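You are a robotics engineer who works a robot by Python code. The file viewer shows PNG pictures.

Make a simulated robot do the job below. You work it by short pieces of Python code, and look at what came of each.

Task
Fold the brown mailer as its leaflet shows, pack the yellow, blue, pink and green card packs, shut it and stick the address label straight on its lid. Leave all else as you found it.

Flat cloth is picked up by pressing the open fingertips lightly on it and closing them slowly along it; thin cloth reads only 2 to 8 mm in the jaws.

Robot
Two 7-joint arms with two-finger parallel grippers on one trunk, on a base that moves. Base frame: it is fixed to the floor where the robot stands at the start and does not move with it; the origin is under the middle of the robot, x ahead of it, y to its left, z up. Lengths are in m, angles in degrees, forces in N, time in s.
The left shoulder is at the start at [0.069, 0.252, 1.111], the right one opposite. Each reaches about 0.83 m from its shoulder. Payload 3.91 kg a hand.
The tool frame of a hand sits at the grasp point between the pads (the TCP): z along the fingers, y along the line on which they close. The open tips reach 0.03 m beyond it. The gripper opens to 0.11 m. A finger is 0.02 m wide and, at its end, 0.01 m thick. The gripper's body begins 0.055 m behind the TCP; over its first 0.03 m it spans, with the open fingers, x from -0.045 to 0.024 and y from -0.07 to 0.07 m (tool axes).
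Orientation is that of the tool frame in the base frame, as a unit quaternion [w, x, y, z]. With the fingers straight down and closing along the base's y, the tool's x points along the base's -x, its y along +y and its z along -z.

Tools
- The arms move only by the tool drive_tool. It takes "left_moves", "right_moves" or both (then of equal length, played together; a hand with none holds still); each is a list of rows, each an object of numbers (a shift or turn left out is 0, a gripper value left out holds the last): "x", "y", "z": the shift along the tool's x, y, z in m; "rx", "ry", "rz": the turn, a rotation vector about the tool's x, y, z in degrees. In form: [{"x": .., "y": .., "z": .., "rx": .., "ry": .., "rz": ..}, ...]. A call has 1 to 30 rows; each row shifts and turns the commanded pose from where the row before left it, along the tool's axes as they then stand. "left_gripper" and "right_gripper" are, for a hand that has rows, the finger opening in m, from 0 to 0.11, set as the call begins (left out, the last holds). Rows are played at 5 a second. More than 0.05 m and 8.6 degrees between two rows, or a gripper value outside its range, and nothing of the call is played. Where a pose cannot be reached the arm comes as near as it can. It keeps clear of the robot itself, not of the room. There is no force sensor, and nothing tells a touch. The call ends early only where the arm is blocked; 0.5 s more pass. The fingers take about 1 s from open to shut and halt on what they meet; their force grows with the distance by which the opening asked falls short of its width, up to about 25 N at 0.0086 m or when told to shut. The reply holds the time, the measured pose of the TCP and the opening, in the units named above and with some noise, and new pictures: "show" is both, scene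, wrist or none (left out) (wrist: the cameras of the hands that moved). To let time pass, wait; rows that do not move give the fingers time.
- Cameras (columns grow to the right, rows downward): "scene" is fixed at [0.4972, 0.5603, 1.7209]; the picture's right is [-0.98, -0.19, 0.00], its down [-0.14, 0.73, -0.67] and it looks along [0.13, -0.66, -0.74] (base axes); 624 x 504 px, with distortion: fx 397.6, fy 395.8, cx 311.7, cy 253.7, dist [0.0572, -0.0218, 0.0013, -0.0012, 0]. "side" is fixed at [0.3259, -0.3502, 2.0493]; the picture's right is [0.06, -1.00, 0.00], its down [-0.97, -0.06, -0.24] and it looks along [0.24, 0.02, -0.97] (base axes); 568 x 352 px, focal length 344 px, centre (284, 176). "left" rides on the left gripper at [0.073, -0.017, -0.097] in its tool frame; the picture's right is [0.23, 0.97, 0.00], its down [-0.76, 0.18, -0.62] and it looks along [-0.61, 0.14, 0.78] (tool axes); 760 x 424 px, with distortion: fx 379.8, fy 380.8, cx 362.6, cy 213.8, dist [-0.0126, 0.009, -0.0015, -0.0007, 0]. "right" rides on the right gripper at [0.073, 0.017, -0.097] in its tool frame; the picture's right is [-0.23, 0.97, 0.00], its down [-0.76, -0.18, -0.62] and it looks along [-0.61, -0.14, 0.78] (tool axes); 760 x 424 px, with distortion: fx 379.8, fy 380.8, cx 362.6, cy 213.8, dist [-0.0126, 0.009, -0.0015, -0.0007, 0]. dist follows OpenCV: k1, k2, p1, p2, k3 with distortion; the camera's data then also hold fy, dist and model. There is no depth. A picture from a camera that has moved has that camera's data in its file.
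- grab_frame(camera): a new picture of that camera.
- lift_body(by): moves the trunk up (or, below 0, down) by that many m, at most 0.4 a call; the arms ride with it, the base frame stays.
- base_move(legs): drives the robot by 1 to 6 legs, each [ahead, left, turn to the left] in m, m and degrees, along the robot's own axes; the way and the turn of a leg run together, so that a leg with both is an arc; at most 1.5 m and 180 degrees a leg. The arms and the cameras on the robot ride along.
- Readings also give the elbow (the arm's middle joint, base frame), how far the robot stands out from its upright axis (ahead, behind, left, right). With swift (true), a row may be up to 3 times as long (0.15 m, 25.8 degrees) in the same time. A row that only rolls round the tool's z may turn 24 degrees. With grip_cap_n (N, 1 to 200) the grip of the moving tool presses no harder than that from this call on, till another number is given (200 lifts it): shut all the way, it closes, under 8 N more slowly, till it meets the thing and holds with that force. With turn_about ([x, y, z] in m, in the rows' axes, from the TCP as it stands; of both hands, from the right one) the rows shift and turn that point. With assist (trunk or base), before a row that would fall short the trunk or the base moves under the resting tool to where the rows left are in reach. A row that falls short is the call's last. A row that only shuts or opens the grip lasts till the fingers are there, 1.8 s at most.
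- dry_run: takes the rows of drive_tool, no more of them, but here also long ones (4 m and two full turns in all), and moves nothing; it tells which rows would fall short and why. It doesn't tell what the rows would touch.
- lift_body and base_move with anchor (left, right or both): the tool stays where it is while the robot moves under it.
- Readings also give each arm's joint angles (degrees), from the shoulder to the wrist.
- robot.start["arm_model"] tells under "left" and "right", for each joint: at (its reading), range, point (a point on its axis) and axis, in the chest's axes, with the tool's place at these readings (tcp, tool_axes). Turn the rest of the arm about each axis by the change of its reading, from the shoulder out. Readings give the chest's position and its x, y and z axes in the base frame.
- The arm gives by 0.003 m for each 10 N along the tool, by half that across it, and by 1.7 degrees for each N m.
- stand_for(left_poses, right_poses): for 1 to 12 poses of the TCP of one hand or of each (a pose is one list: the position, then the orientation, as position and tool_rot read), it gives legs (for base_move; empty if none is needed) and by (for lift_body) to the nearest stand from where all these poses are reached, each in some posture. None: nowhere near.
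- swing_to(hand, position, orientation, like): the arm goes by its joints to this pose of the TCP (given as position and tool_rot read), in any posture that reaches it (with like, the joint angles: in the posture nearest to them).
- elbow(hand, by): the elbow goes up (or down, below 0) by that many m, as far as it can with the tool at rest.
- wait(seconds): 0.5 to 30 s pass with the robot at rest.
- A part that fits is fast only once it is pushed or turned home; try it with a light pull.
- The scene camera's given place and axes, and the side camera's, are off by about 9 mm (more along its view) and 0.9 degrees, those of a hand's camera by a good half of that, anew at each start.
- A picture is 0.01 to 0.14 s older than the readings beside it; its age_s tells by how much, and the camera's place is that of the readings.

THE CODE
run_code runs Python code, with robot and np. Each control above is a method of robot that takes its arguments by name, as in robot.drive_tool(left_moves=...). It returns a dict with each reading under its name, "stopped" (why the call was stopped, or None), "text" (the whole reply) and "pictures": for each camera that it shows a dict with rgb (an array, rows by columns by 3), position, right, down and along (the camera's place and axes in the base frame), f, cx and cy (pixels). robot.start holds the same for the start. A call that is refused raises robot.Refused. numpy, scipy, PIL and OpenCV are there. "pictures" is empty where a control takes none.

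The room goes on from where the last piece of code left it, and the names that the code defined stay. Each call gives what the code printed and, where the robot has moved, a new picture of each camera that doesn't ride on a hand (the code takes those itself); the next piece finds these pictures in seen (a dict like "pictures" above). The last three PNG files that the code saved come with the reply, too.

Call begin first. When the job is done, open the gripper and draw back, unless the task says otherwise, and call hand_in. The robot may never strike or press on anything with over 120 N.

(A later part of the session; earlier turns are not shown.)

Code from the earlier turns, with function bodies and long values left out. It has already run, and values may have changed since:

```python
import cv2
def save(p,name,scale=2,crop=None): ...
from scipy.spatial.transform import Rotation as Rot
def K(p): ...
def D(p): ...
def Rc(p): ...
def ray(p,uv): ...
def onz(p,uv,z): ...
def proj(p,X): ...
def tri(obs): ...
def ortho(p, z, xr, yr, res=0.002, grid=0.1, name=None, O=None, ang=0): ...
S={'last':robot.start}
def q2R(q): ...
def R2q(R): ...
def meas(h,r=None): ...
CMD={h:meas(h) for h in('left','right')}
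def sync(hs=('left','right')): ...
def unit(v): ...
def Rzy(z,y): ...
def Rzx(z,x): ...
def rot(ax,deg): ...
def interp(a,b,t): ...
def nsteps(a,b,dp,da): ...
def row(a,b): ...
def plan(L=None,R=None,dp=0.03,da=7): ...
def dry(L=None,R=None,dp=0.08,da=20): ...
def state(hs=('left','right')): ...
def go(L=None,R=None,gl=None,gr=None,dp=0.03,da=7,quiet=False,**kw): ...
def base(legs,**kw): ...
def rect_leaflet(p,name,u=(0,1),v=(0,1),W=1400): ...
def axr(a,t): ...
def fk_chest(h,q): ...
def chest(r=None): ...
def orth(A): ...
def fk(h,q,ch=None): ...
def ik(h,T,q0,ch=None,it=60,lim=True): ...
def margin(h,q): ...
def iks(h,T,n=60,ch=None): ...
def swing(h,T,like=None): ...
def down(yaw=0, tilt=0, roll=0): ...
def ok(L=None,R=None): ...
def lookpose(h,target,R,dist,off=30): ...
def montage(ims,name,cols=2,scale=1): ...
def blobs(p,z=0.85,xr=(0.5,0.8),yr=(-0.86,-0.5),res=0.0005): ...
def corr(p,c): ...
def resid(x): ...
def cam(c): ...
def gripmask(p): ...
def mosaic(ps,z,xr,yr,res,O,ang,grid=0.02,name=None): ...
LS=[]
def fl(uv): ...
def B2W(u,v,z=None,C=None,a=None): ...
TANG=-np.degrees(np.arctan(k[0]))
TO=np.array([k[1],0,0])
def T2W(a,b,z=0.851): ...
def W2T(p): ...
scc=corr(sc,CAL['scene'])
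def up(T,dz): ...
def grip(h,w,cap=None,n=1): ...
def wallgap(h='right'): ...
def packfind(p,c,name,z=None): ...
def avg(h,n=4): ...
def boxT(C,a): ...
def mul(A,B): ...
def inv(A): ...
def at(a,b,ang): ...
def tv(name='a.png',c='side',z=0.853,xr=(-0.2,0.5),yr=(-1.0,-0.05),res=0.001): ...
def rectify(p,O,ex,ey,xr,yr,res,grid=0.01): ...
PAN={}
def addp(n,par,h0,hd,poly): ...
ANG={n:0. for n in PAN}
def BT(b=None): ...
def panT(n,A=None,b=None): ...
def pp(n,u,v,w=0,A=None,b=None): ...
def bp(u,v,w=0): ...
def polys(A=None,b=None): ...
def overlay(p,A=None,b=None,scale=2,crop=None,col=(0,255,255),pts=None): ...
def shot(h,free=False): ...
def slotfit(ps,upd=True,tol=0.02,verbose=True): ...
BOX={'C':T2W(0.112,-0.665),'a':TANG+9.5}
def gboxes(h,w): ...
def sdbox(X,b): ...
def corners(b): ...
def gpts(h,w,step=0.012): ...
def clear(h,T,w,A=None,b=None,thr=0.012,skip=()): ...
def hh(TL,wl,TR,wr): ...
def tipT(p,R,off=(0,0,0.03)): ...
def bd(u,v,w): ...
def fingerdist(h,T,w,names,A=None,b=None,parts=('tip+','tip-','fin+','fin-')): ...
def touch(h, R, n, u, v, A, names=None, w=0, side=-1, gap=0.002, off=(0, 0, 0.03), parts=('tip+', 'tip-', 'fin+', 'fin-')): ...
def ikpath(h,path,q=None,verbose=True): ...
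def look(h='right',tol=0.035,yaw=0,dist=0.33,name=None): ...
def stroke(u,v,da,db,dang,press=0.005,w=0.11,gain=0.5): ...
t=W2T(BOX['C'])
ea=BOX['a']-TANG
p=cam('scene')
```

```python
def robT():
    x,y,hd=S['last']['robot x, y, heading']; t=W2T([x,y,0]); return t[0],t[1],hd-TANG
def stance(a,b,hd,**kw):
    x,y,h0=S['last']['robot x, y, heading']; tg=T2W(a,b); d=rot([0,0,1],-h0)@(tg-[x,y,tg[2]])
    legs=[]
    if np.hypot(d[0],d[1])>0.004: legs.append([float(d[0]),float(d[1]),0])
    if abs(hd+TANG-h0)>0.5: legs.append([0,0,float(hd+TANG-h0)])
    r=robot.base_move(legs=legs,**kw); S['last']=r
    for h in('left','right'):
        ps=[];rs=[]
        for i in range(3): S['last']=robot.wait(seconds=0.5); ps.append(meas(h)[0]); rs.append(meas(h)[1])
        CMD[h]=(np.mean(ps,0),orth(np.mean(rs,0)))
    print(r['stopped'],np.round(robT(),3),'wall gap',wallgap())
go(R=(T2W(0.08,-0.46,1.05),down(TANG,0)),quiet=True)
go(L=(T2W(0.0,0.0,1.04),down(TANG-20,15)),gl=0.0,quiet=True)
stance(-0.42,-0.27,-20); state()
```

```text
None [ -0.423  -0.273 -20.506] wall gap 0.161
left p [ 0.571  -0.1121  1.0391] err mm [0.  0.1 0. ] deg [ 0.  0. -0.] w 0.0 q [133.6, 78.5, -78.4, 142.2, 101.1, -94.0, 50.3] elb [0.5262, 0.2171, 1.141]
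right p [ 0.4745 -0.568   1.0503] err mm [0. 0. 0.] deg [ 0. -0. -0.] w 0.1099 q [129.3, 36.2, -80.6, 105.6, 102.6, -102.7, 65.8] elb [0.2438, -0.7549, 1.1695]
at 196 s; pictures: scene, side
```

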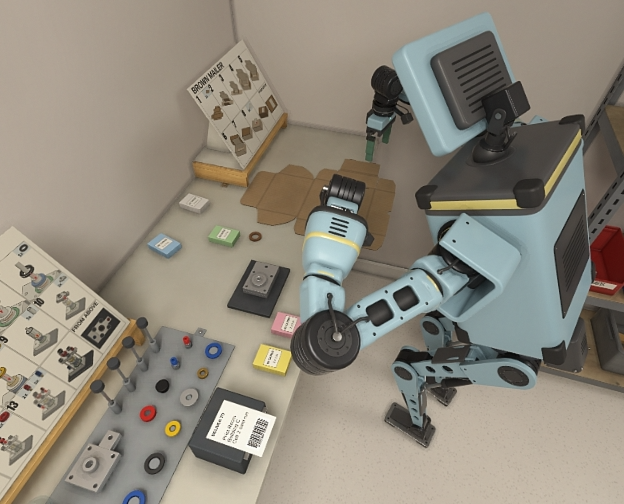

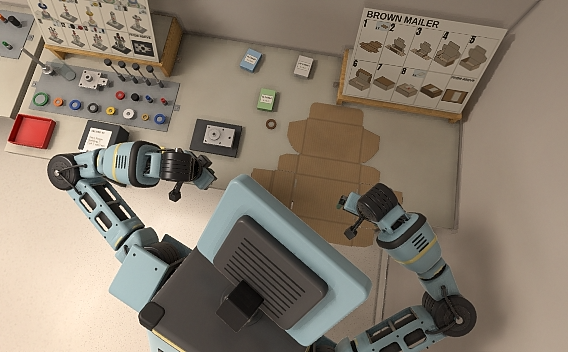

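```python
def resync(h,n=6):
    e,a=avg(h,n); CMD[h]=(CMD[h][0]+e/1000,Rot.from_rotvec(np.radians(a)).as_matrix()@CMD[h][1]); print('resync',h,np.round(e,1),np.round(a,2))
p=look(dist=0.30); resync('right'); resync('left'); print(wallgap())
Rh=down(BOX['a']+90,0); Th=tipT(bp(25,-40,0.3),Rh)
for yaw,tilt in((-55,65),(-62,70)):
    Rl=down(BOX['a']+yaw,tilt); path=[]
    for th in (0,15,30,45,60,75,90,105,120):
        A=dict(ANG,front=th); T=touch('left',Rl,'front',-130,55,A,['front','eFL']); path.append(T)
        if th in(0,45,90,120): print(th,W2T(T[0]),[c for c in clear('left',T,0,A) if c[1] not in('front','eFL') or c[0][:3] not in('tip','fin')],hh(T,0,Th,0.05))
    pre=(path[0][0]+bd(-0.045,0,-0.02),Rl)
    way=[(pre[0]+[0.02,0.04,0.13],down(BOX['a']+yaw,50)),pre]
    ikpath('left',way+path[::4]); print(ok(L=way+path))
```

```text
slots 3 shift mm [4.4 1.4] turn 0.28 res 0.8 table [ 0.0302 -0.4877] 0.22
resync right [-2.1 -1.9  0.7] [ 0.15 -0.18  0.08]
resync left [-0.  -0.9  0.5] [ 0.  0. -0.]
0.224
0 [-0.1157 -0.4109  0.826 ] [('car+', 'front', np.float64(8.4)), ('car+', 'eFL', np.float64(8.5)), ('body', 'eFL', np.float64(-14.6)), ('body2', 'eFL', np.float64(9.0))] (np.float64(0.143), 'tip+', 'tip+')
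45 [-0.1123 -0.4109  0.8923] [('body', 'eFL', np.float64(-1.1))] (np.float64(0.101), 'tip+', 'body')
90 [-0.0715 -0.4108  0.9217] [('body', 'eFL', np.float64(7.2))] (np.float64(0.063), 'tip+', 'body')
120 [-0.0413 -0.4107  0.9197] [] (np.float64(0.049), 'tip-', 'body')
False [ 118.   13. -104.  144.   29. -101.  106.] elbow [ 0.06 -0.13  1.09]
True [ 103.   -0. -134.  134.  -13. -103.  115.] elbow [ 0.02 -0.19  0.99]
True [ 110.    7. -132.  136.  -11.  -95.  116.] elbow [ 0.04 -0.16  1.03]
False [ 120.   11. -122.  144.    2.  -94.  112.] elbow [ 0.06 -0.14  1.1 ]
True [ 127.   21. -122.  141.    3.  -79.  111.] elbow [ 0.06 -0.08  1.13]
left hand would fall short: row 1, 2, 3, 4, 5, 6, 7, 8, 9, 10, 11, 12, 13, 14, 15 (row 1: joint 4 at its end (1 is at the shoulder); short by 0.065 m and 8.0 degrees; another posture of the arm reaches the last pose; with assist the robot looks for a place from which the rows are in reach)
False
0 [-0.1134 -0.4083  0.8262] [('car+', 'front', np.float64(8.7)), ('car+', 'eFL', np.float64(2.1)), ('body', 'eFL', np.float64(-14.7)), ('body2', 'eFL', np.float64(-1.7))] (np.float64(0.143), 'tip+', 'tip+')
45 [-0.1101 -0.4083  0.8898] [('body', 'eFL', np.float64(-9.8))] (np.float64(0.101), 'tip+', 'body')
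90 [-0.0691 -0.4081  0.9193] [('body', 'eFL', np.float64(-2.0))] (np.float64(0.063), 'tip+', 'body')
120 [-0.0397 -0.408   0.9177] [('body', 'eFL', np.float64(3.8))] (np.float64(0.051), 'tip-', 'body')
False [ 115.   21. -102.  144.   26.  -93.   95.] elbow [ 0.06 -0.08  1.08]
True [  96.   11. -132.  134.  -29.  -92.  104.] elbow [ 0.02 -0.12  0.96]
True [ 103.   17. -130.  136.  -25.  -84.  106.] elbow [ 0.05 -0.1   1.  ]
False [ 113.   20. -122.  144.  -12.  -84.  103.] elbow [ 0.06 -0.09  1.06]
True [ 120.   29. -121.  141.  -10.  -70.  104.] elbow [ 0.06 -0.04  1.1 ]
left hand would fall short: row 1, 2, 3, 4, 5, 6, 7, 8, 9, 10, 11, 12, 13, 14, 15 (row 1: joint 4 at its end (1 is at the shoulder); short by 0.064 m and 9.0 degrees; another posture of the arm reaches the last pose; with assist the robot looks for a place from which the rows are in reach)
False
at 203 s; pictures: scene, side
```

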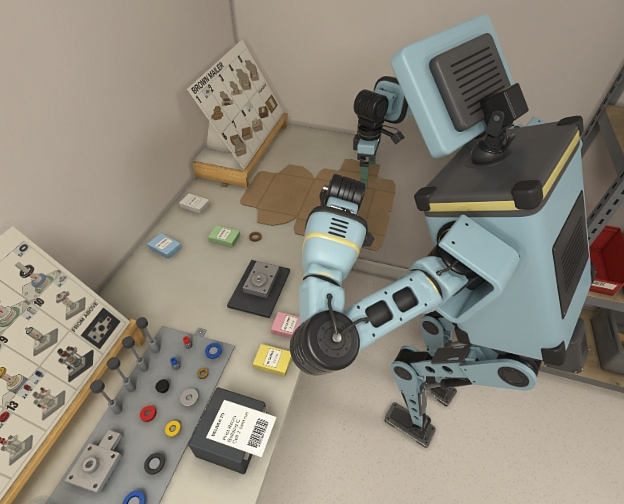

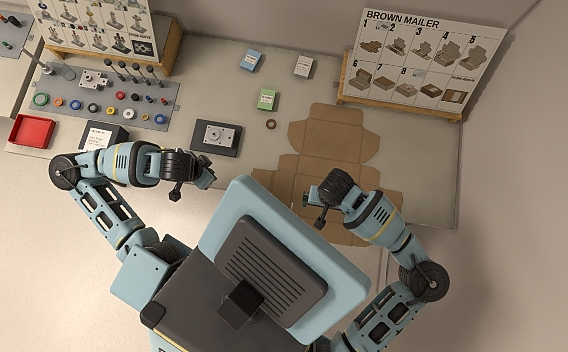

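```python
p=look(dist=0.30)
print('housing',tri([(LS[0],fl((10,247))),(LS[3],fl((512,227)))]),W2T(tri([(LS[0],fl((10,247))),(LS[3],fl((512,227)))])[0]))
def lowfinger(h,R,w):
    sg=1 if R[2,1]<0 else -1
    return np.array([0,sg*w/2,0.03])
def spat(yaw,inc,camside):
    z=bd(np.cos(np.radians(yaw))*np.cos(np.radians(inc)),np.sin(np.radians(yaw))*np.cos(np.radians(inc)),-np.sin(np.radians(inc)))
    x=np.cross(z,[0,0,1])*camside
    return Rzx(z,x)
for cs in (1,-1):
    Rs=spat(-78,24,cs); print('camera toward',W2T(TO+Rs[:,0]))
    off=lowfinger('left',Rs,0.11); T0=tipT(bp(235,140,14),Rs,off)
    Hb=lambda th: mul(panT('back',dict(ANG,back=th)),inv(panT('back',dict(ANG,back=0))))
    path=[mul(Hb(th),T0) for th in(0,30,60,90,120)]
    way=[(T2W(0.1,-0.2,1.03),down(-30,10)),(T0[0]-Rs[:,2]*0.06+[0,0,0.08],Rs)]
    ikpath('left',way+path)
    for th,T in zip((8,38,68,98,128),path): print([c for c in clear('left',T,0.11,dict(ANG,back=th))])
```

```text
slots 3 shift mm [-2.2 -2.5] turn 0.38 res 0.3 table [ 0.0279 -0.4901] 0.6
housing (array([ 0.7466, -0.0872,  0.8965]), [3.9, 3.0]) [ 0.181  -0.0663  0.8965]
camera toward [-0.9759 -0.2181 -0.    ]
True [131.  56. -84. 119.  95. -96.  61.] elbow [0.02 0.11 1.15]
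True [105.  56. -70.  93. 115. -39.  55.] elbow [0.01 0.11 1.07]
True [ 96.  46. -72.  85. 114. -31.  46.] elbow [0.03 0.07 1.02]
True [103.  56. -80. 110.  57. -16.  84.] elbow [0.01 0.11 1.05]
True [ 80.  56. -59. 130.   9. -28.  93.] elbow [-0.02  0.13  0.99]
True [ 58.  51. -54. 140. -31. -27.  84.] elbow [-0.07  0.13  0.92]
True [ 17.  23. -25. 134. -70.  15.  68.] elbow [-0.26  0.07  0.8 ]
[('tip+', 'dustL', np.float64(-2.3)), ('fin+', 'dustL', np.float64(-4.1)), ('tip+', 'table', np.float64(7.3))]
[('tip+', 'dustL', np.float64(-2.3)), ('fin+', 'dustL', np.float64(-4.1))]
[('tip+', 'dustL', np.float64(-2.3)), ('fin+', 'dustL', np.float64(-4.1))]
[('tip+', 'dustL', np.float64(-2.3)), ('fin+', 'dustL', np.float64(-4.1))]
[('cam', 'eFL', np.float64(0.8)), ('tip+', 'dustL', np.float64(-2.3)), ('fin+', 'dustL', np.float64(-4.1)), ('cam', 'sideL', np.float64(1.8)), ('cam', 'spL', np.float64(-3.4)), ('wrist', 'inL', np.float64(11.4)), ('cam', 'inL', np.float64(-16.5)), ('stalk', 'inL', np.float64(-16.1)), ('cam', 'table', np.float64(3.8))]
camera toward [0.9759 0.2181 0.    ]
True [131.  56. -84. 119.  95. -96.  61.] elbow [0.02 0.11 1.15]
True [ 112.   57.  -79.   93.  121.  -36. -128.] elbow [0.01 0.12 1.09]
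True [ 101.   47.  -80.   85.  121.  -28. -137.] elbow [0.03 0.07 1.04]
True [108.  56. -86. 110.  53. -14. -90.] elbow [0.02 0.11 1.07]
True [ 83.  57. -62. 130.   7. -27. -83.] elbow [-0.01  0.13  1.  ]
True [ 61.  52. -57. 140. -34. -29. -92.] elbow [-0.06  0.13  0.93]
True [  36.   44.  -50.  134. -109.  -15.  -65.] elbow [-0.15  0.13  0.86]
[('tip-', 'dustL', np.float64(-2.3)), ('fin-', 'dustL', np.float64(-4.1)), ('tip-', 'table', np.float64(7.3))]
[('tip-', 'dustL', np.float64(-2.3)), ('fin-', 'dustL', np.float64(-4.1))]
[('tip-', 'dustL', np.float64(-2.3)), ('fin-', 'dustL', np.float64(-4.1))]
[('tip-', 'dustL', np.float64(-2.3)), ('fin-', 'dustL', np.float64(-4.1))]
[('body', 'eFL', np.float64(4.1)), ('body2', 'eFL', np.float64(9.2)), ('tip-', 'dustL', np.float64(-2.3)), ('fin-', 'dustL', np.float64(-4.1)), ('wrist', 'inL', np.float64(11.4))]
at 204 s; pictures: scene, side
```

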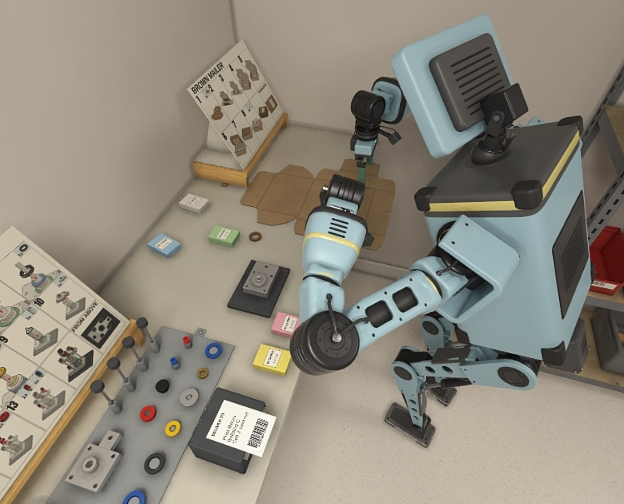

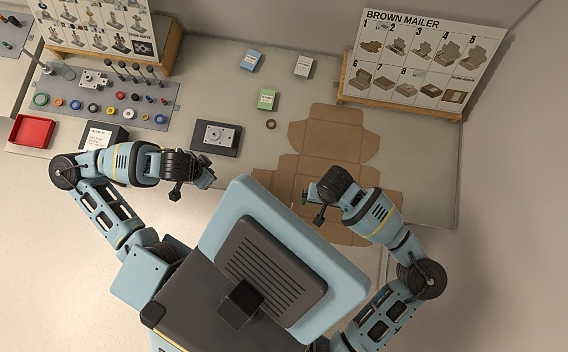

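```python
Rs=spat(-80,24,1); offL=lowfinger('left',Rs,0.11)
Tpre=tipT(bp(235,190,22),Rs,offL)
print(clear('left',Tpre,0.11,thr=0.02))
way=[(T2W(0.1,-0.2,1.05),down(-30,10)),up(Tpre,0.08),Tpre]
if ok(L=way):
    go(L=way[:2],gl=0.11); go(L=Tpre,dp=0.015)
    Rh=down(BOX['a'],0); Th=tipT(bp(-62,0,0.3),Rh)
    go(R=up(Th,0.03),gr=0.11,quiet=True); go(R=up(Th,0.003),dp=0.01,quiet=True); go(R=up(Th,-0.006),dp=0.001)
    pl=shot('left',True); pr=shot('right')
    montage([overlay(pl,scale=1),overlay(pr,scale=1)],'a.png',2)
```

```text
[('tip+', 'table', np.float64(15.3)), ('tip+', 'washer', np.float64(18.6)), ('fin+', 'washer', np.float64(16.3))]
left p [ 0.7964 -0.3212  1.0169] err mm [-1.8  0.3 -0.5] deg [ 0.1  0.2 -0.2] w 0.1094 q [103.2, 53.8, -68.2, 88.8, 118.6, -41.6, 47.9] elb [0.6065, 0.0997, 1.0553]
left p [ 0.7974 -0.3187  0.9362] err mm [-0.8  2.8 -1.2] deg [ 0.2  0.1 -0.1] w 0.1094 q [92.9, 51.9, -66.9, 85.6, 120.9, -37.4, 37.2] elb [0.6001, 0.0972, 1.0173]
right p [ 0.4831 -0.481   0.8801] err mm [0.3 2.3 2.8] deg [-0.1  0.   0. ] w 0.1094 q [114.8, 26.3, -91.8, 110.5, 85.0, -87.9, 63.4] elb [0.2905, -0.7217, 1.0862]
at 213 s; pictures: scene, side, a.png
```

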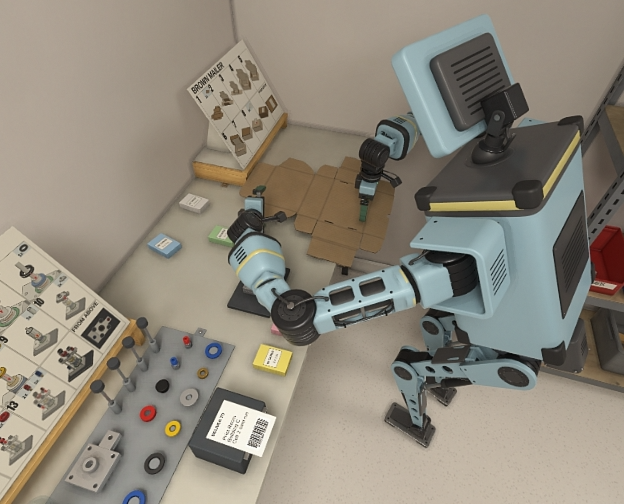

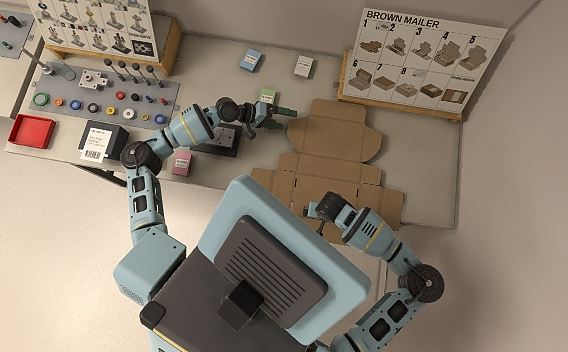

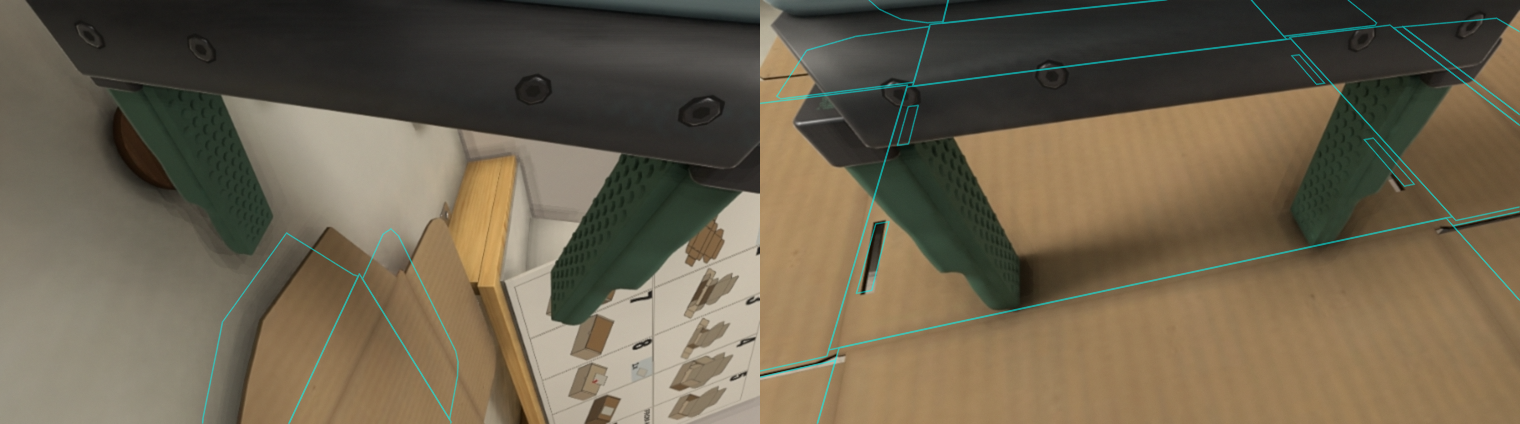

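```python
def W2B(X): T=BT(); return (np.array(X)-T[0])@T[1]*1000
def onplane(p,uv,O,n):
    d=ray(p,uv); o=np.array(p['position']); return o+d*((O-o)@n)/(d@n)
for uv in [(329,227),(262,322)]: print(W2B(onplane(pl,fl(uv),bp(0,169),bd(0,1,0))))
go(R=up(Th,-0.009),dp=0.001); pl=shot('left',True); save(overlay(pl,scale=1),'a.png',1)
```

```text
[263.9658 169.      26.6892]
[210.6565 169.      22.1928]
right p [ 0.4835 -0.482   0.8766] err mm [0.7 1.3 2.3] deg [-0.1  0.   0. ] w 0.1094 q [114.5, 26.3, -92.0, 110.5, 84.7, -87.8, 63.4] elb [0.2936, -0.7207, 1.0816]
at 214 s; pictures: scene, side, a.png
```

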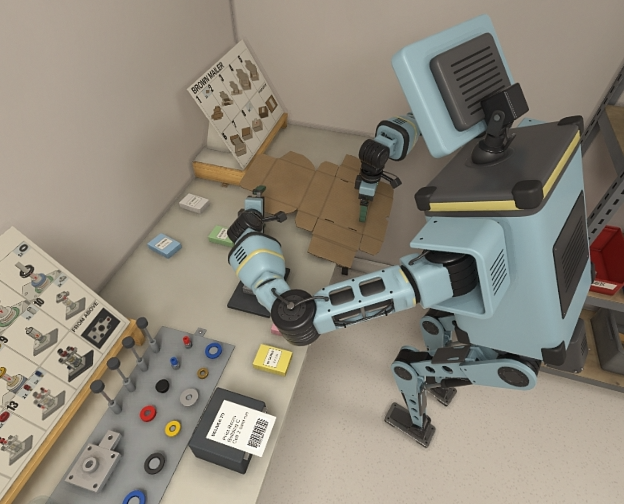

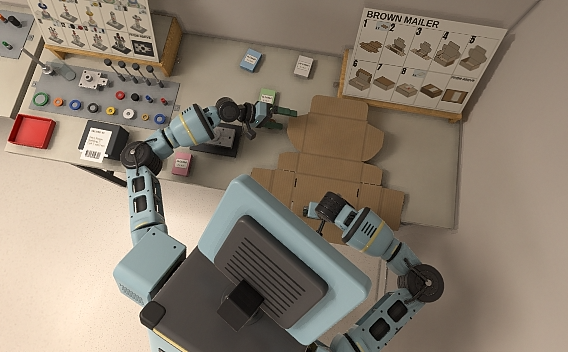

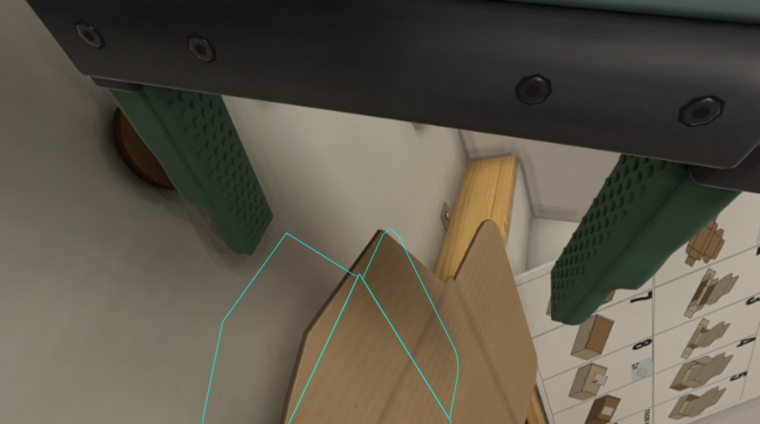

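```python
for uv in [(381,230),(305,333)]: print(W2B(onplane(pl,fl(uv),bp(0,169),bd(0,1,0))))
Tin=tipT(bp(232,128,24),Rs,offL)
go(L=Tin,dp=0.012)
go(R=up(Th,0.004),dp=0.002,quiet=True); go(R=up(Th,0.04),dp=0.015,quiet=True)
Rh2=down(BOX['a'],36); 
offh=(0.0105,0,0.03)   # the lower edge of the leaning fingertips
Th2=tipT(bp(12,-15,0.3),Rh2,offh)
print(clear('right',Th2,0.08,dict(ANG,back=120)))
if ok(R=[up(Th2,0.04),Th2]):
    go(R=up(Th2,0.04),gr=0.08,quiet=True); go(R=up(Th2,0.012),dp=0.01,quiet=True); go(R=up(Th2,-0.003),dp=0.003); print(avg('right'))
pl=shot('left',True); pr=shot('right'); A=dict(ANG,back=14)
montage([overlay(pl,A,scale=1),overlay(pr,A,scale=1)],'a.png',2)
```

```text
[258.4757 169.      57.3627]
[207.1234 169.      45.599 ]
left p [ 0.7882 -0.3811  0.9397] err mm [-0.3  1.7  0.3] deg [ 0.2  0.1 -0.1] w 0.1094 q [97.8, 44.6, -72.3, 83.3, 115.5, -33.2, 44.5] elb [0.614, 0.0542, 1.0194]
[('tip+', 'base', np.float64(0.3)), ('tip-', 'base', np.float64(0.3)), ('body', 'lid', np.float64(7.4)), ('body2', 'lid', np.float64(10.4)), ('wrist', 'lid', np.float64(10.8)), ('tip+', 'table', np.float64(2.3)), ('tip-', 'table', np.float64(2.3))]
right p [ 0.5467 -0.5029  0.8854] err mm [1.1 2.3 4.7] deg [-0.  -0.3 -0.1] w 0.0801 q [111.7, 32.4, -94.6, 120.1, 45.3, -73.4, 73.9] elb [0.2594, -0.7466, 1.0655]
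(array([0.9538, 2.3264, 4.6577]), array([-0.0269, -0.2879, -0.076 ]))
at 225 s; pictures: scene, side, a.png
```

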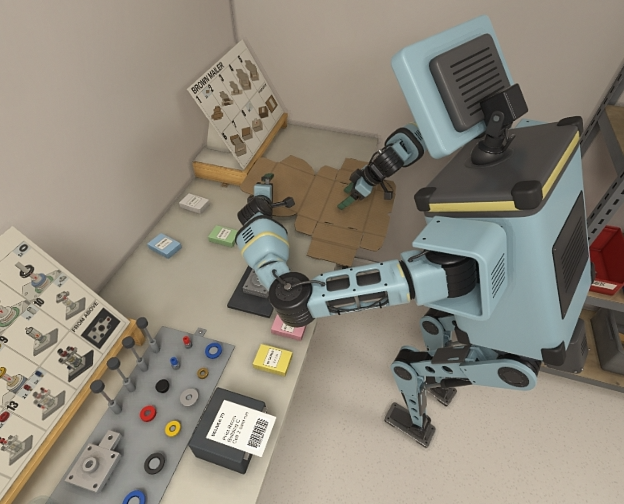

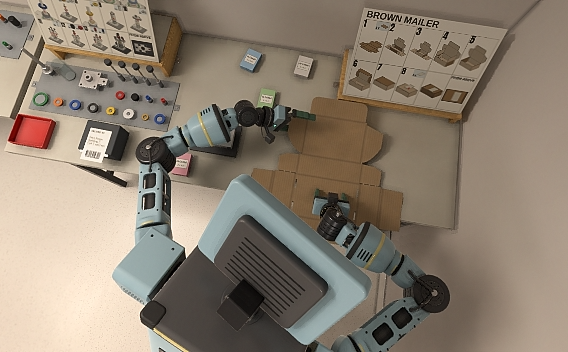

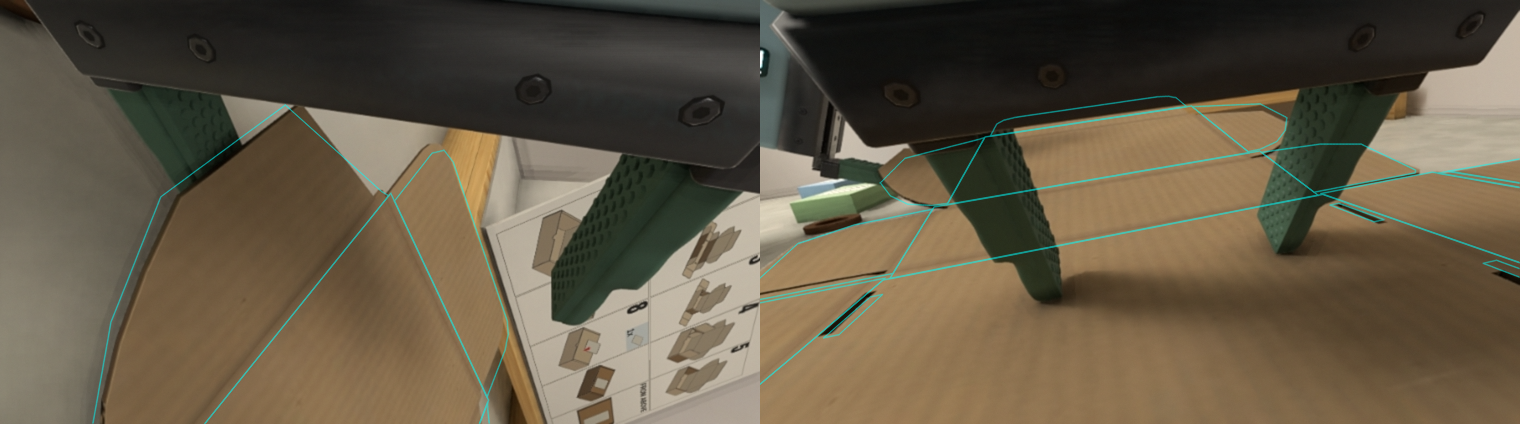

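```python
def hingeM(n,a1,a0,A=None):
    A=A or ANG; return mul(panT(n,dict(A,**{n:a1})),inv(panT(n,dict(A,**{n:a0}))))
Lb=lambda th: mul(hingeM('back',th,14),Tin)
path=[Lb(t) for t in range(18,61,6)]
if ok(L=path[1::2]+[path[-1]]):
    go(L=path,dp=0.012)
pl=shot('left',True); pr=shot('right'); A=dict(ANG,back=60)
montage([overlay(pl,A,scale=1),overlay(pr,A,scale=1),overlay(cam('scene'),A,scale=3,crop=(180,110,430,250)),overlay(cam('side'),A,scale=3,crop=(200,80,450,220))],'a.png',2)
```

```text
left p [ 0.6784 -0.3686  1.0257] err mm [-0.6  2.3 -0.4] deg [ 0.4 -0.3  0.1] w 0.1101 q [91.2, 54.9, -66.1, 122.1, 32.2, -25.8, 88.5] elb [0.5902, 0.1123, 1.0183]
at 228 s; pictures: scene, side, a.png
```

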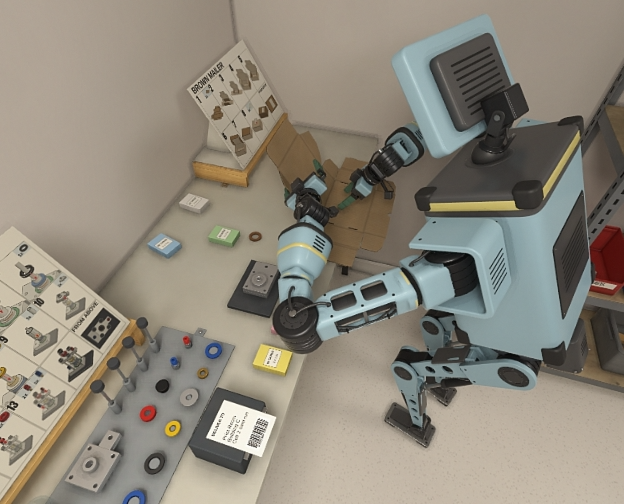

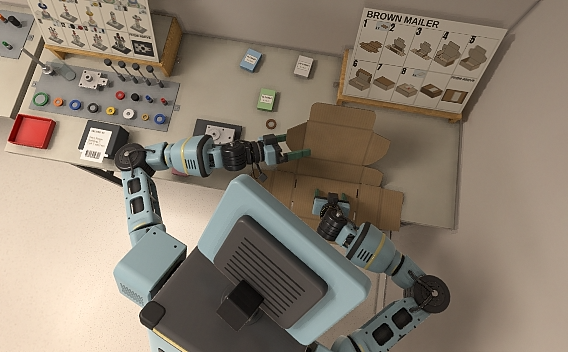

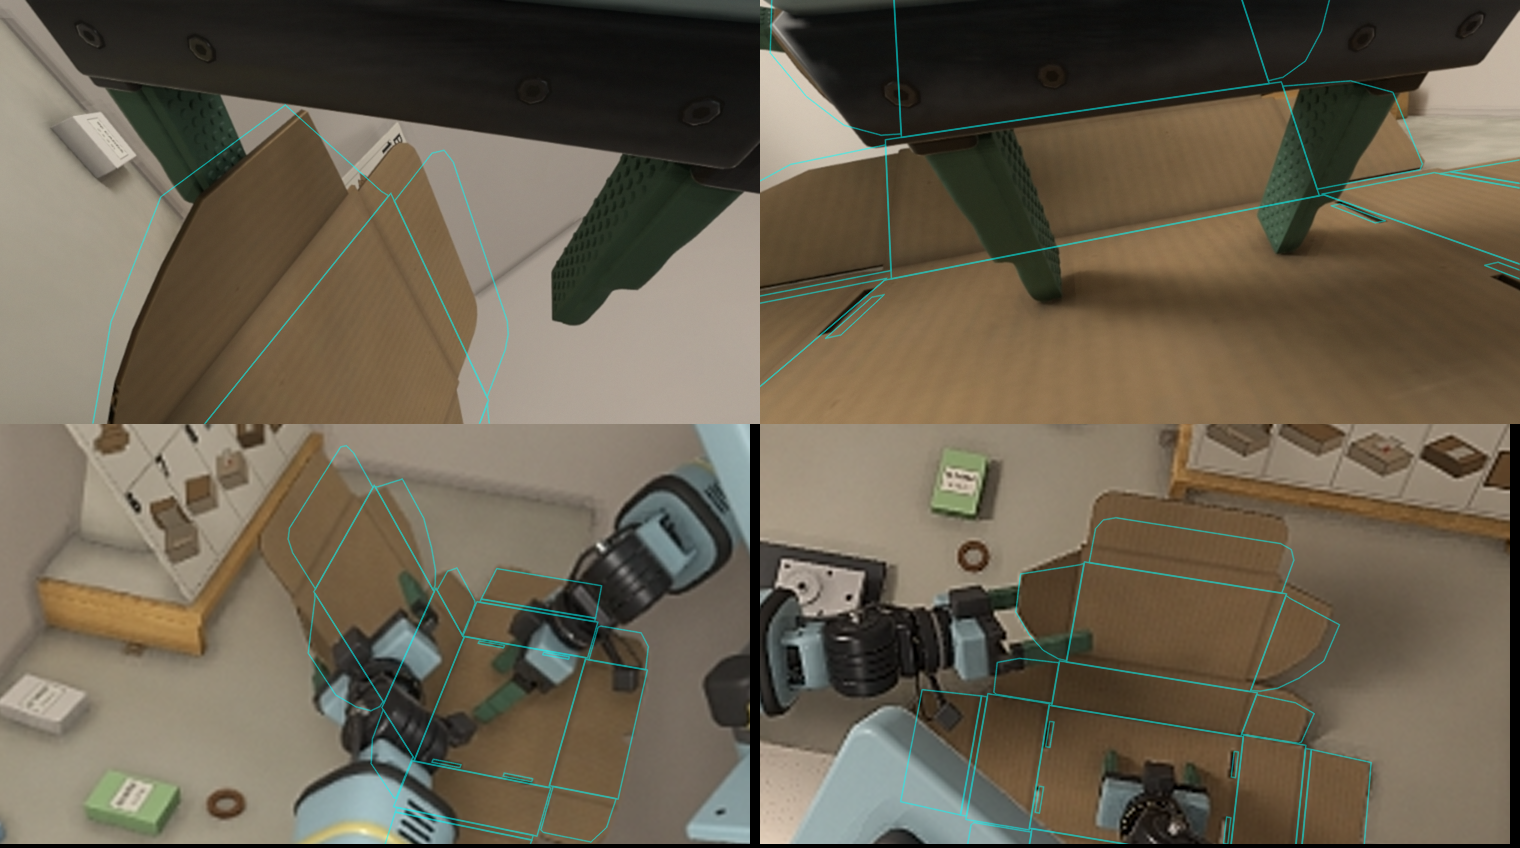

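```python
def prep(p):
    if 'gx' in p: return
    im=p['rgb'].astype(np.float32); lg=np.log(cv2.GaussianBlur(im,(0,0),0.9)+8)
    p['gx']=cv2.Sobel(lg,cv2.CV_32F,1,0,ksize=3)/8; p['gy']=cv2.Sobel(lg,cv2.CV_32F,0,1,ksize=3)/8
    b=cv2.GaussianBlur(im,(0,0),1.0)+1; r,g,bl=b[...,0],b[...,1],b[...,2]
    brown=((r-bl)/r>0.3)&(r>g*1.12)&(r>30)
    bad=(g>r*1.03)|((r<50)&~brown)
    bad=cv2.morphologyEx(bad.astype(np.uint8),cv2.MORPH_OPEN,np.ones((4,4)))
    k=7 if p.get('h') else 3
    p['ok']=(cv2.dilate(brown.astype(np.uint8),np.ones((5,5)))>0)&~(cv2.dilate(bad,np.ones((k,k)))>0)
EDG={}
for n,P in PAN.items():
    Q=P['poly']; X=[];Tn=[];Wt=[]
    for i in range(len(Q)):
        a,b=Q[i],Q[(i+1)%len(Q)]; L=np.linalg.norm(b-a); m=max(1,int(L/0.004))
        for j in range(m): X.append(a+(b-a)*(j+0.5)/m); Tn.append((b-a)/L)
    EDG[n]=(np.array(X),np.array(Tn))
def desc(n): return [n]+[k for c in PAN if PAN[c]['par']==n for k in desc(c)]
def score(ps,names,A,b=None):
    TT={n:panT(n,A,b) for n in PAN}; tot=0
    X=np.vstack([EDG[n][0]@TT[n][1].T+TT[n][0] for n in names]); Tn=np.vstack([EDG[n][1]@TT[n][1].T for n in names])
    for p in ps:
        prep(p); o=np.array(p['position']); Y=(X-o)@Rc(p); g=(Y[:,2]>0.02)&(np.hypot(Y[:,0],Y[:,1])<1.3*Y[:,2])
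        for n in PAN:
            Ti=inv(TT[n]); ol=Ti[0]+Ti[1]@o; Xl=X@Ti[1].T+Ti[0]
            cr=(np.sign(ol[2])*Xl[:,2]<-0.003)
            t=ol[2]/np.where(cr,ol[2]-Xl[:,2],1); I=ol+(Xl-ol)*t[:,None]; Q=PAN[n]['poly']; ins=cr.copy()
            e=np.roll(Q,-1,0)-Q; c=e[:,0]*(I[:,None,1]-Q[:,1])-e[:,1]*(I[:,None,0]-Q[:,0])
            g&=~(cr&((c>=0).all(1)|(c<=0).all(1)))
        if g.sum()<2: continue
        uv=proj(p,X[g]); t=proj(p,X[g]+Tn[g]*0.001)-uv; ln=np.linalg.norm(t,axis=1); t/=ln[:,None]+1e-9
        H,W=p['ok'].shape; m=(uv[:,0]>2)&(uv[:,0]<W-3)&(uv[:,1]>2)&(uv[:,1]<H-3)
        if m.sum()<2: continue
        uv=uv[m].astype(np.float32); t=t[m]
        gx=cv2.remap(p['gx'],uv[:,:1],uv[:,1:],cv2.INTER_LINEAR)[:,0]; gy=cv2.remap(p['gy'],uv[:,:1],uv[:,1:],cv2.INTER_LINEAR)[:,0]
        gn=np.linalg.norm(-gx*t[:,1:]+gy*t[:,:1],axis=1); gt=np.linalg.norm(gx*t[:,:1]+gy*t[:,1:],axis=1)
        s=np.clip(gn-1.5*gt,0,None); s=s/(s+0.06)
        tot+=(s*p['ok'][np.round(uv[:,1]).astype(int),np.round(uv[:,0]).astype(int)]).sum()
    return tot
def scan(ps,n,lo,hi,names=None,step=1.,upd=True,verbose=True):
    names=names or [n]; th=np.arange(lo,hi+1e-6,step); s=np.array([score(ps,names,dict(ANG,**{n:t})) for t in th])
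    ss=np.convolve(np.r_[s[0],s,s[-1]],[.25,.5,.25],'valid'); pk=[i for i in range(len(s)) if (i==0 or ss[i]>=ss[i-1]) and (i==len(s)-1 or ss[i]>ss[i+1])]; pk.sort(key=lambda i:-ss[i])
    if verbose: print(n,[(float(th[i]),round(float(ss[i]),1)) for i in pk[:3]],'median',round(float(np.median(ss)),1))
    if upd: ANG[n]=float(th[pk[0]])
def allcams(hs=('left','right'),free=('left',)): return [shot(h,h in free) for h in hs]+[cam('scene'),cam('side')]
def show(ps,name='a.png',A=None,sc_crop=(180,110,430,250),sd_crop=(200,80,450,220)):
    ims=[overlay(p,A,scale=1) if p.get('h') else overlay(p,A,scale=3,crop=sc_crop if p['rgb'].shape[1]==624 else sd_crop) for p in ps]
    montage(ims,name,2)
ps=allcams(); ANG['back']=52
scan(ps,'back',35,70,['back','eBL','eBR']); scan(ps,'lid',-15,20,['lid','tuck','dustR']); scan(ps,'dustL',-5,45)
go(L=[Lb(t) for t in range(54,17,-6)],dp=0.012)
ps=allcams(); ANG['lid']=0
scan(ps,'back',5,60,['back','eBL','eBR']); scan(ps,'lid',-15,20,['lid','tuck','dustR']); scan(ps,'dustL',-5,45); show(ps)
```

```text
back [(53.0, 171.9), (45.0, 142.3)] median 129.0
lid [(-5.0, 268.9), (1.0, 247.0), (20.0, 122.5)] median 162.3
dustL [(27.0, 80.7), (-5.0, 40.3)] median 50.6
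left p [ 0.7831 -0.3797  0.9502] err mm [0.9 2.4 0. ] deg [-0.1 -0.1 -0.1] w 0.1098 q [102.4, 47.0, -78.6, 87.1, 116.3, -27.7, 44.0] elb [0.6163, 0.0637, 1.0412]
back [(16.0, 214.9), (50.0, 155.9), (43.0, 151.3)] median 152.6
lid [(-2.0, 335.9), (1.0, 331.9), (16.0, 240.3)] median 234.8
dustL [(13.0, 74.7), (6.0, 59.4), (24.0, 44.6)] median 44.5
at 232 s; pictures: scene, side, a.png
```

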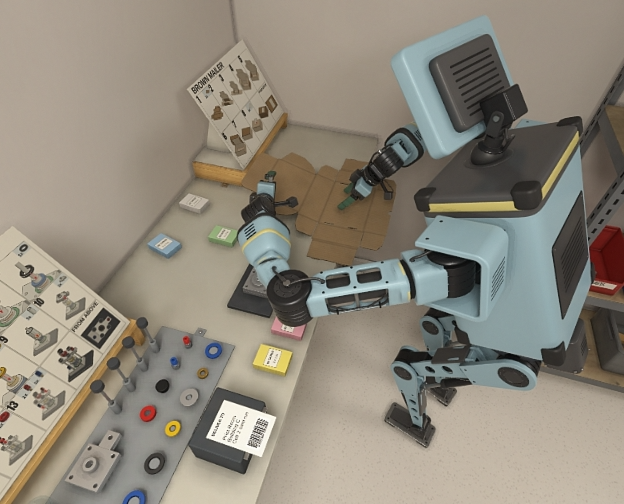

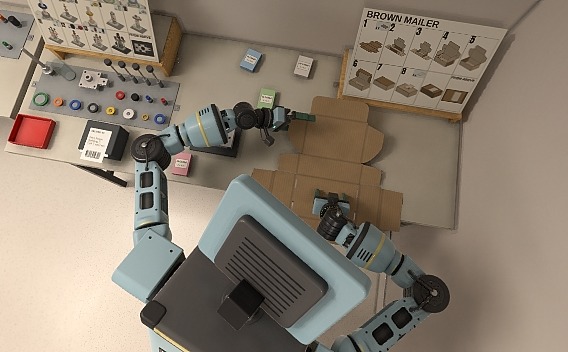

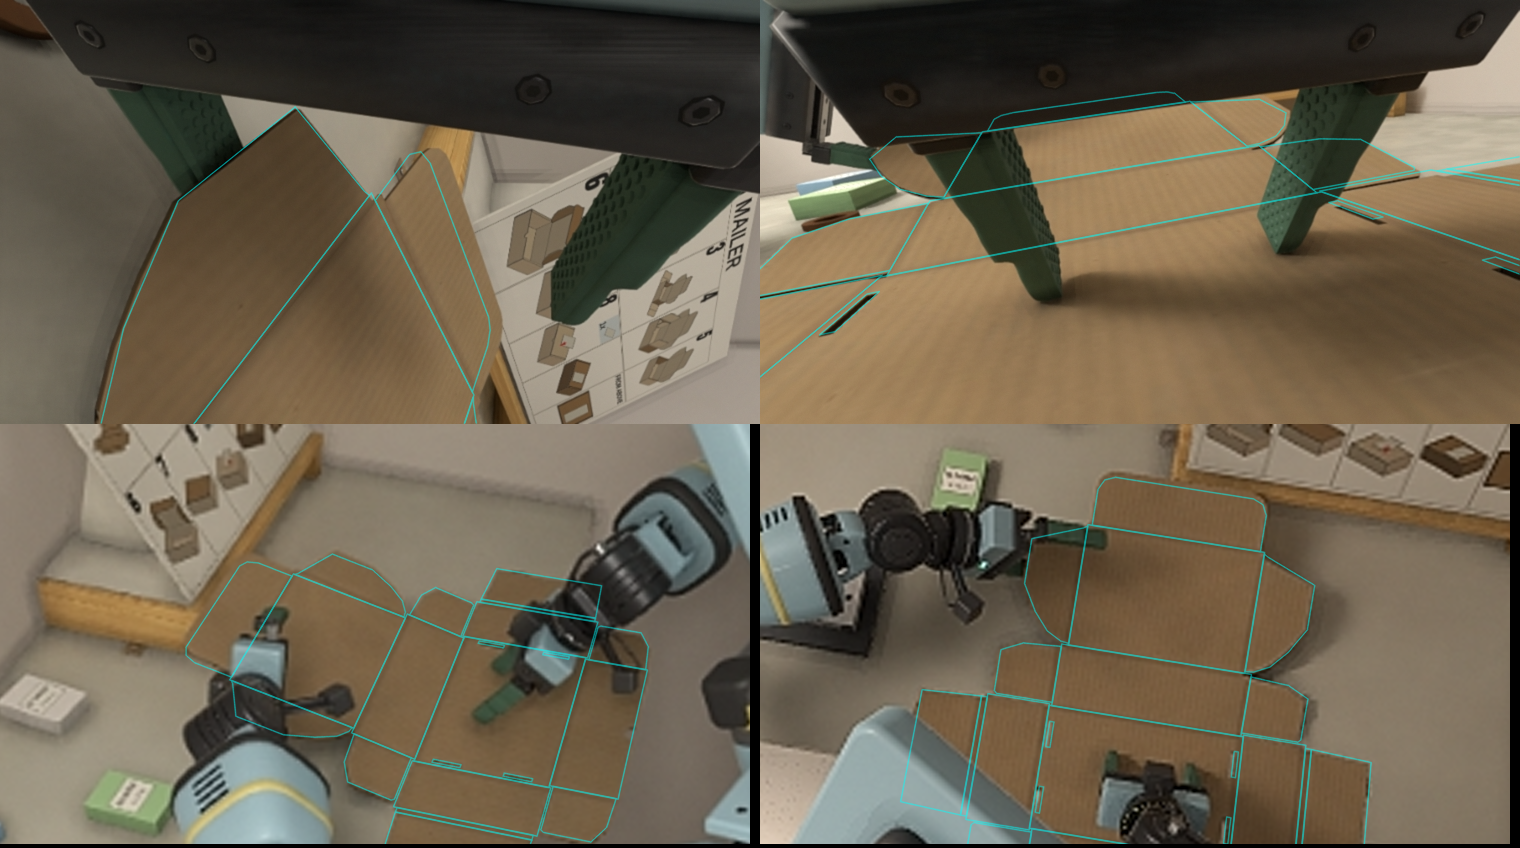

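```python
ANG.update(lid=0,dustL=0)
def lidpush(th,hrot,v=92,u=235,w=0.11,inc=4):
    A=dict(ANG,back=th); R=rot(bd(0,-1,0),hrot)@spat(-90,inc,1); off=np.array([0,w/2,0.03])*[1,np.sign(offL[1]),1]
    ext=2+10.5*abs(np.sin(np.radians(th-hrot)))+(66*np.sin(np.radians(inc)))
    return tipT(pp('lid',u,v,-ext,A),R,off)
path=[Lb(30),Lb(38),lidpush(36,30,v=120,inc=12)]+[lidpush(t,min(t,50+0.4*(t-50))) for t in range(42,121,6)]
for t in (42,66,90,120):
    T=lidpush(t,min(t,50+0.4*(t-50))); print(t,clear('left',T,0.11,dict(ANG,back=t)),hh(T,0.11,CMD['right'],0.08))
ikpath('left',path[::3]+[path[-1]]); print(ok(L=path))
```

```text
42 [('tip+', 'lid', np.float64(5.7)), ('tip+', 'dustL', np.float64(4.7)), ('fin+', 'dustL', np.float64(1.2)), ('car+', 'dustL', np.float64(1.2)), ('body', 'dustL', np.float64(7.7))] (np.float64(0.137), 'tip-', 'body')
66 [('tip+', 'lid', np.float64(5.7)), ('tip+', 'dustL', np.float64(4.8)), ('fin+', 'dustL', np.float64(1.1)), ('car+', 'dustL', np.float64(-0.2)), ('body', 'dustL', np.float64(7.3))] (np.float64(0.097), 'tip-', 'body2')
90 [('tip+', 'lid', np.float64(5.8)), ('tip+', 'dustL', np.float64(5.2)), ('fin+', 'dustL', np.float64(1.2)), ('car+', 'dustL', np.float64(-0.1)), ('body', 'dustL', np.float64(6.7))] (np.float64(0.054), 'tip-', 'body2')
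120 [('tip+', 'lid', np.float64(6.0)), ('tip+', 'dustL', np.float64(5.2)), ('fin+', 'dustL', np.float64(1.6)), ('car+', 'dustL', np.float64(-0.2)), ('body', 'dustL', np.float64(6.2))] (np.float64(0.042), 'tip+', 'body')
True [109.  51. -86.  98. 101. -18.  54.] elbow [0.03 0.09 1.07]
True [ 81.  44. -51.  96. 127. -30. -13.] elbow [0.   0.07 0.96]
True [ 82.  49. -55. 108. 119. -22. -12.] elbow [-0.    0.09  0.98]
True [ 89.  54. -65. 119. 105. -11.  -2.] elbow [-0.    0.11  1.01]
True [ 84.  55. -62. 129.  61. -12.  33.] elbow [-0.01  0.12  0.99]
True [ 70.  51. -53. 137.  43. -20.  37.] elbow [-0.03  0.12  0.94]
True [ 66.  50. -52. 140.  38. -21.  36.] elbow [-0.04  0.11  0.93]
True
at 232 s; pictures: scene, side
```

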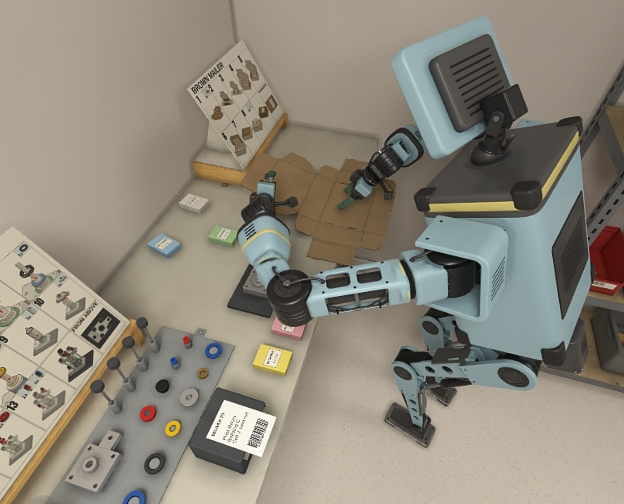

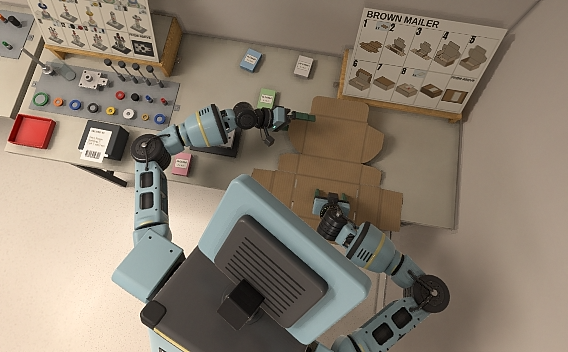

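```python
def elbow(h,by):
    r=robot.elbow(hand=h,by=by); S['last']=r; print('elbow',r['stopped'],np.round(W2T(r[h+'_elbow']),3),r[h+'_joint angles'])
def goseg(h,path,k=3,zmin=1.03,**kw):
    for i in range(0,len(path),k):
        e=S['last'][h+'_elbow'][2]
        if e<zmin: elbow(h,zmin+0.06-e)
        if not go(**{h[0].upper():path[i:i+k]},quiet=True,**kw): return False
        if h=='right' and wallgap()<0.10: print('WALL GAP',wallgap()); return False
    state((h,)); return True
elbow('left',0.07)
hr=lambda t:min(t,50+0.4*(t-50))
LP=lambda t: lidpush(t,hr(t),v=96,u=242,inc=2)
path=[Lb(30),Lb(38),lidpush(36,30,v=120,inc=12)]+[LP(t) for t in range(42,91,6)]
goseg('left',path,dp=0.012)
ps=allcams(); ANG.update(back=88,lid=0,dustL=5)
scan(ps,'back',70,100,['back','eBL','eBR']); scan(ps,'lid',-15,25,['lid','tuck','dustR']); scan(ps,'dustL',-5,45); show(ps)
```

```text
elbow None [0.042 0.059 1.109] [121.0, 46.0, -107.9, 86.9, 156.3, -17.2, 15.8]
elbow None [0.023 0.093 1.061] [106.8, 52.4, -88.2, 94.9, 161.4, -19.6, -23.4]
elbow None [0.014 0.101 1.027] [96.3, 53.2, -73.7, 103.7, 159.2, -18.9, -44.8]
left p [ 0.5891 -0.3671  1.0408] err mm [ 0.1  3.  -3. ] deg [ 0.6 -0.   0.8] w 0.1101 q [103.8, 59.7, -84.2, 126.5, 135.4, 0.1, -32.1] elb [0.5904, 0.1278, 1.0608]
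back [(82.0, 124.5), (100.0, 123.3)] median 107.8
lid [(25.0, 243.0), (6.0, 209.9), (13.0, 207.1)] median 155.9
dustL [(4.0, 28.2), (14.0, 26.9), (27.0, 19.2)] median 19.2
at 243 s; pictures: scene, side, a.png
```

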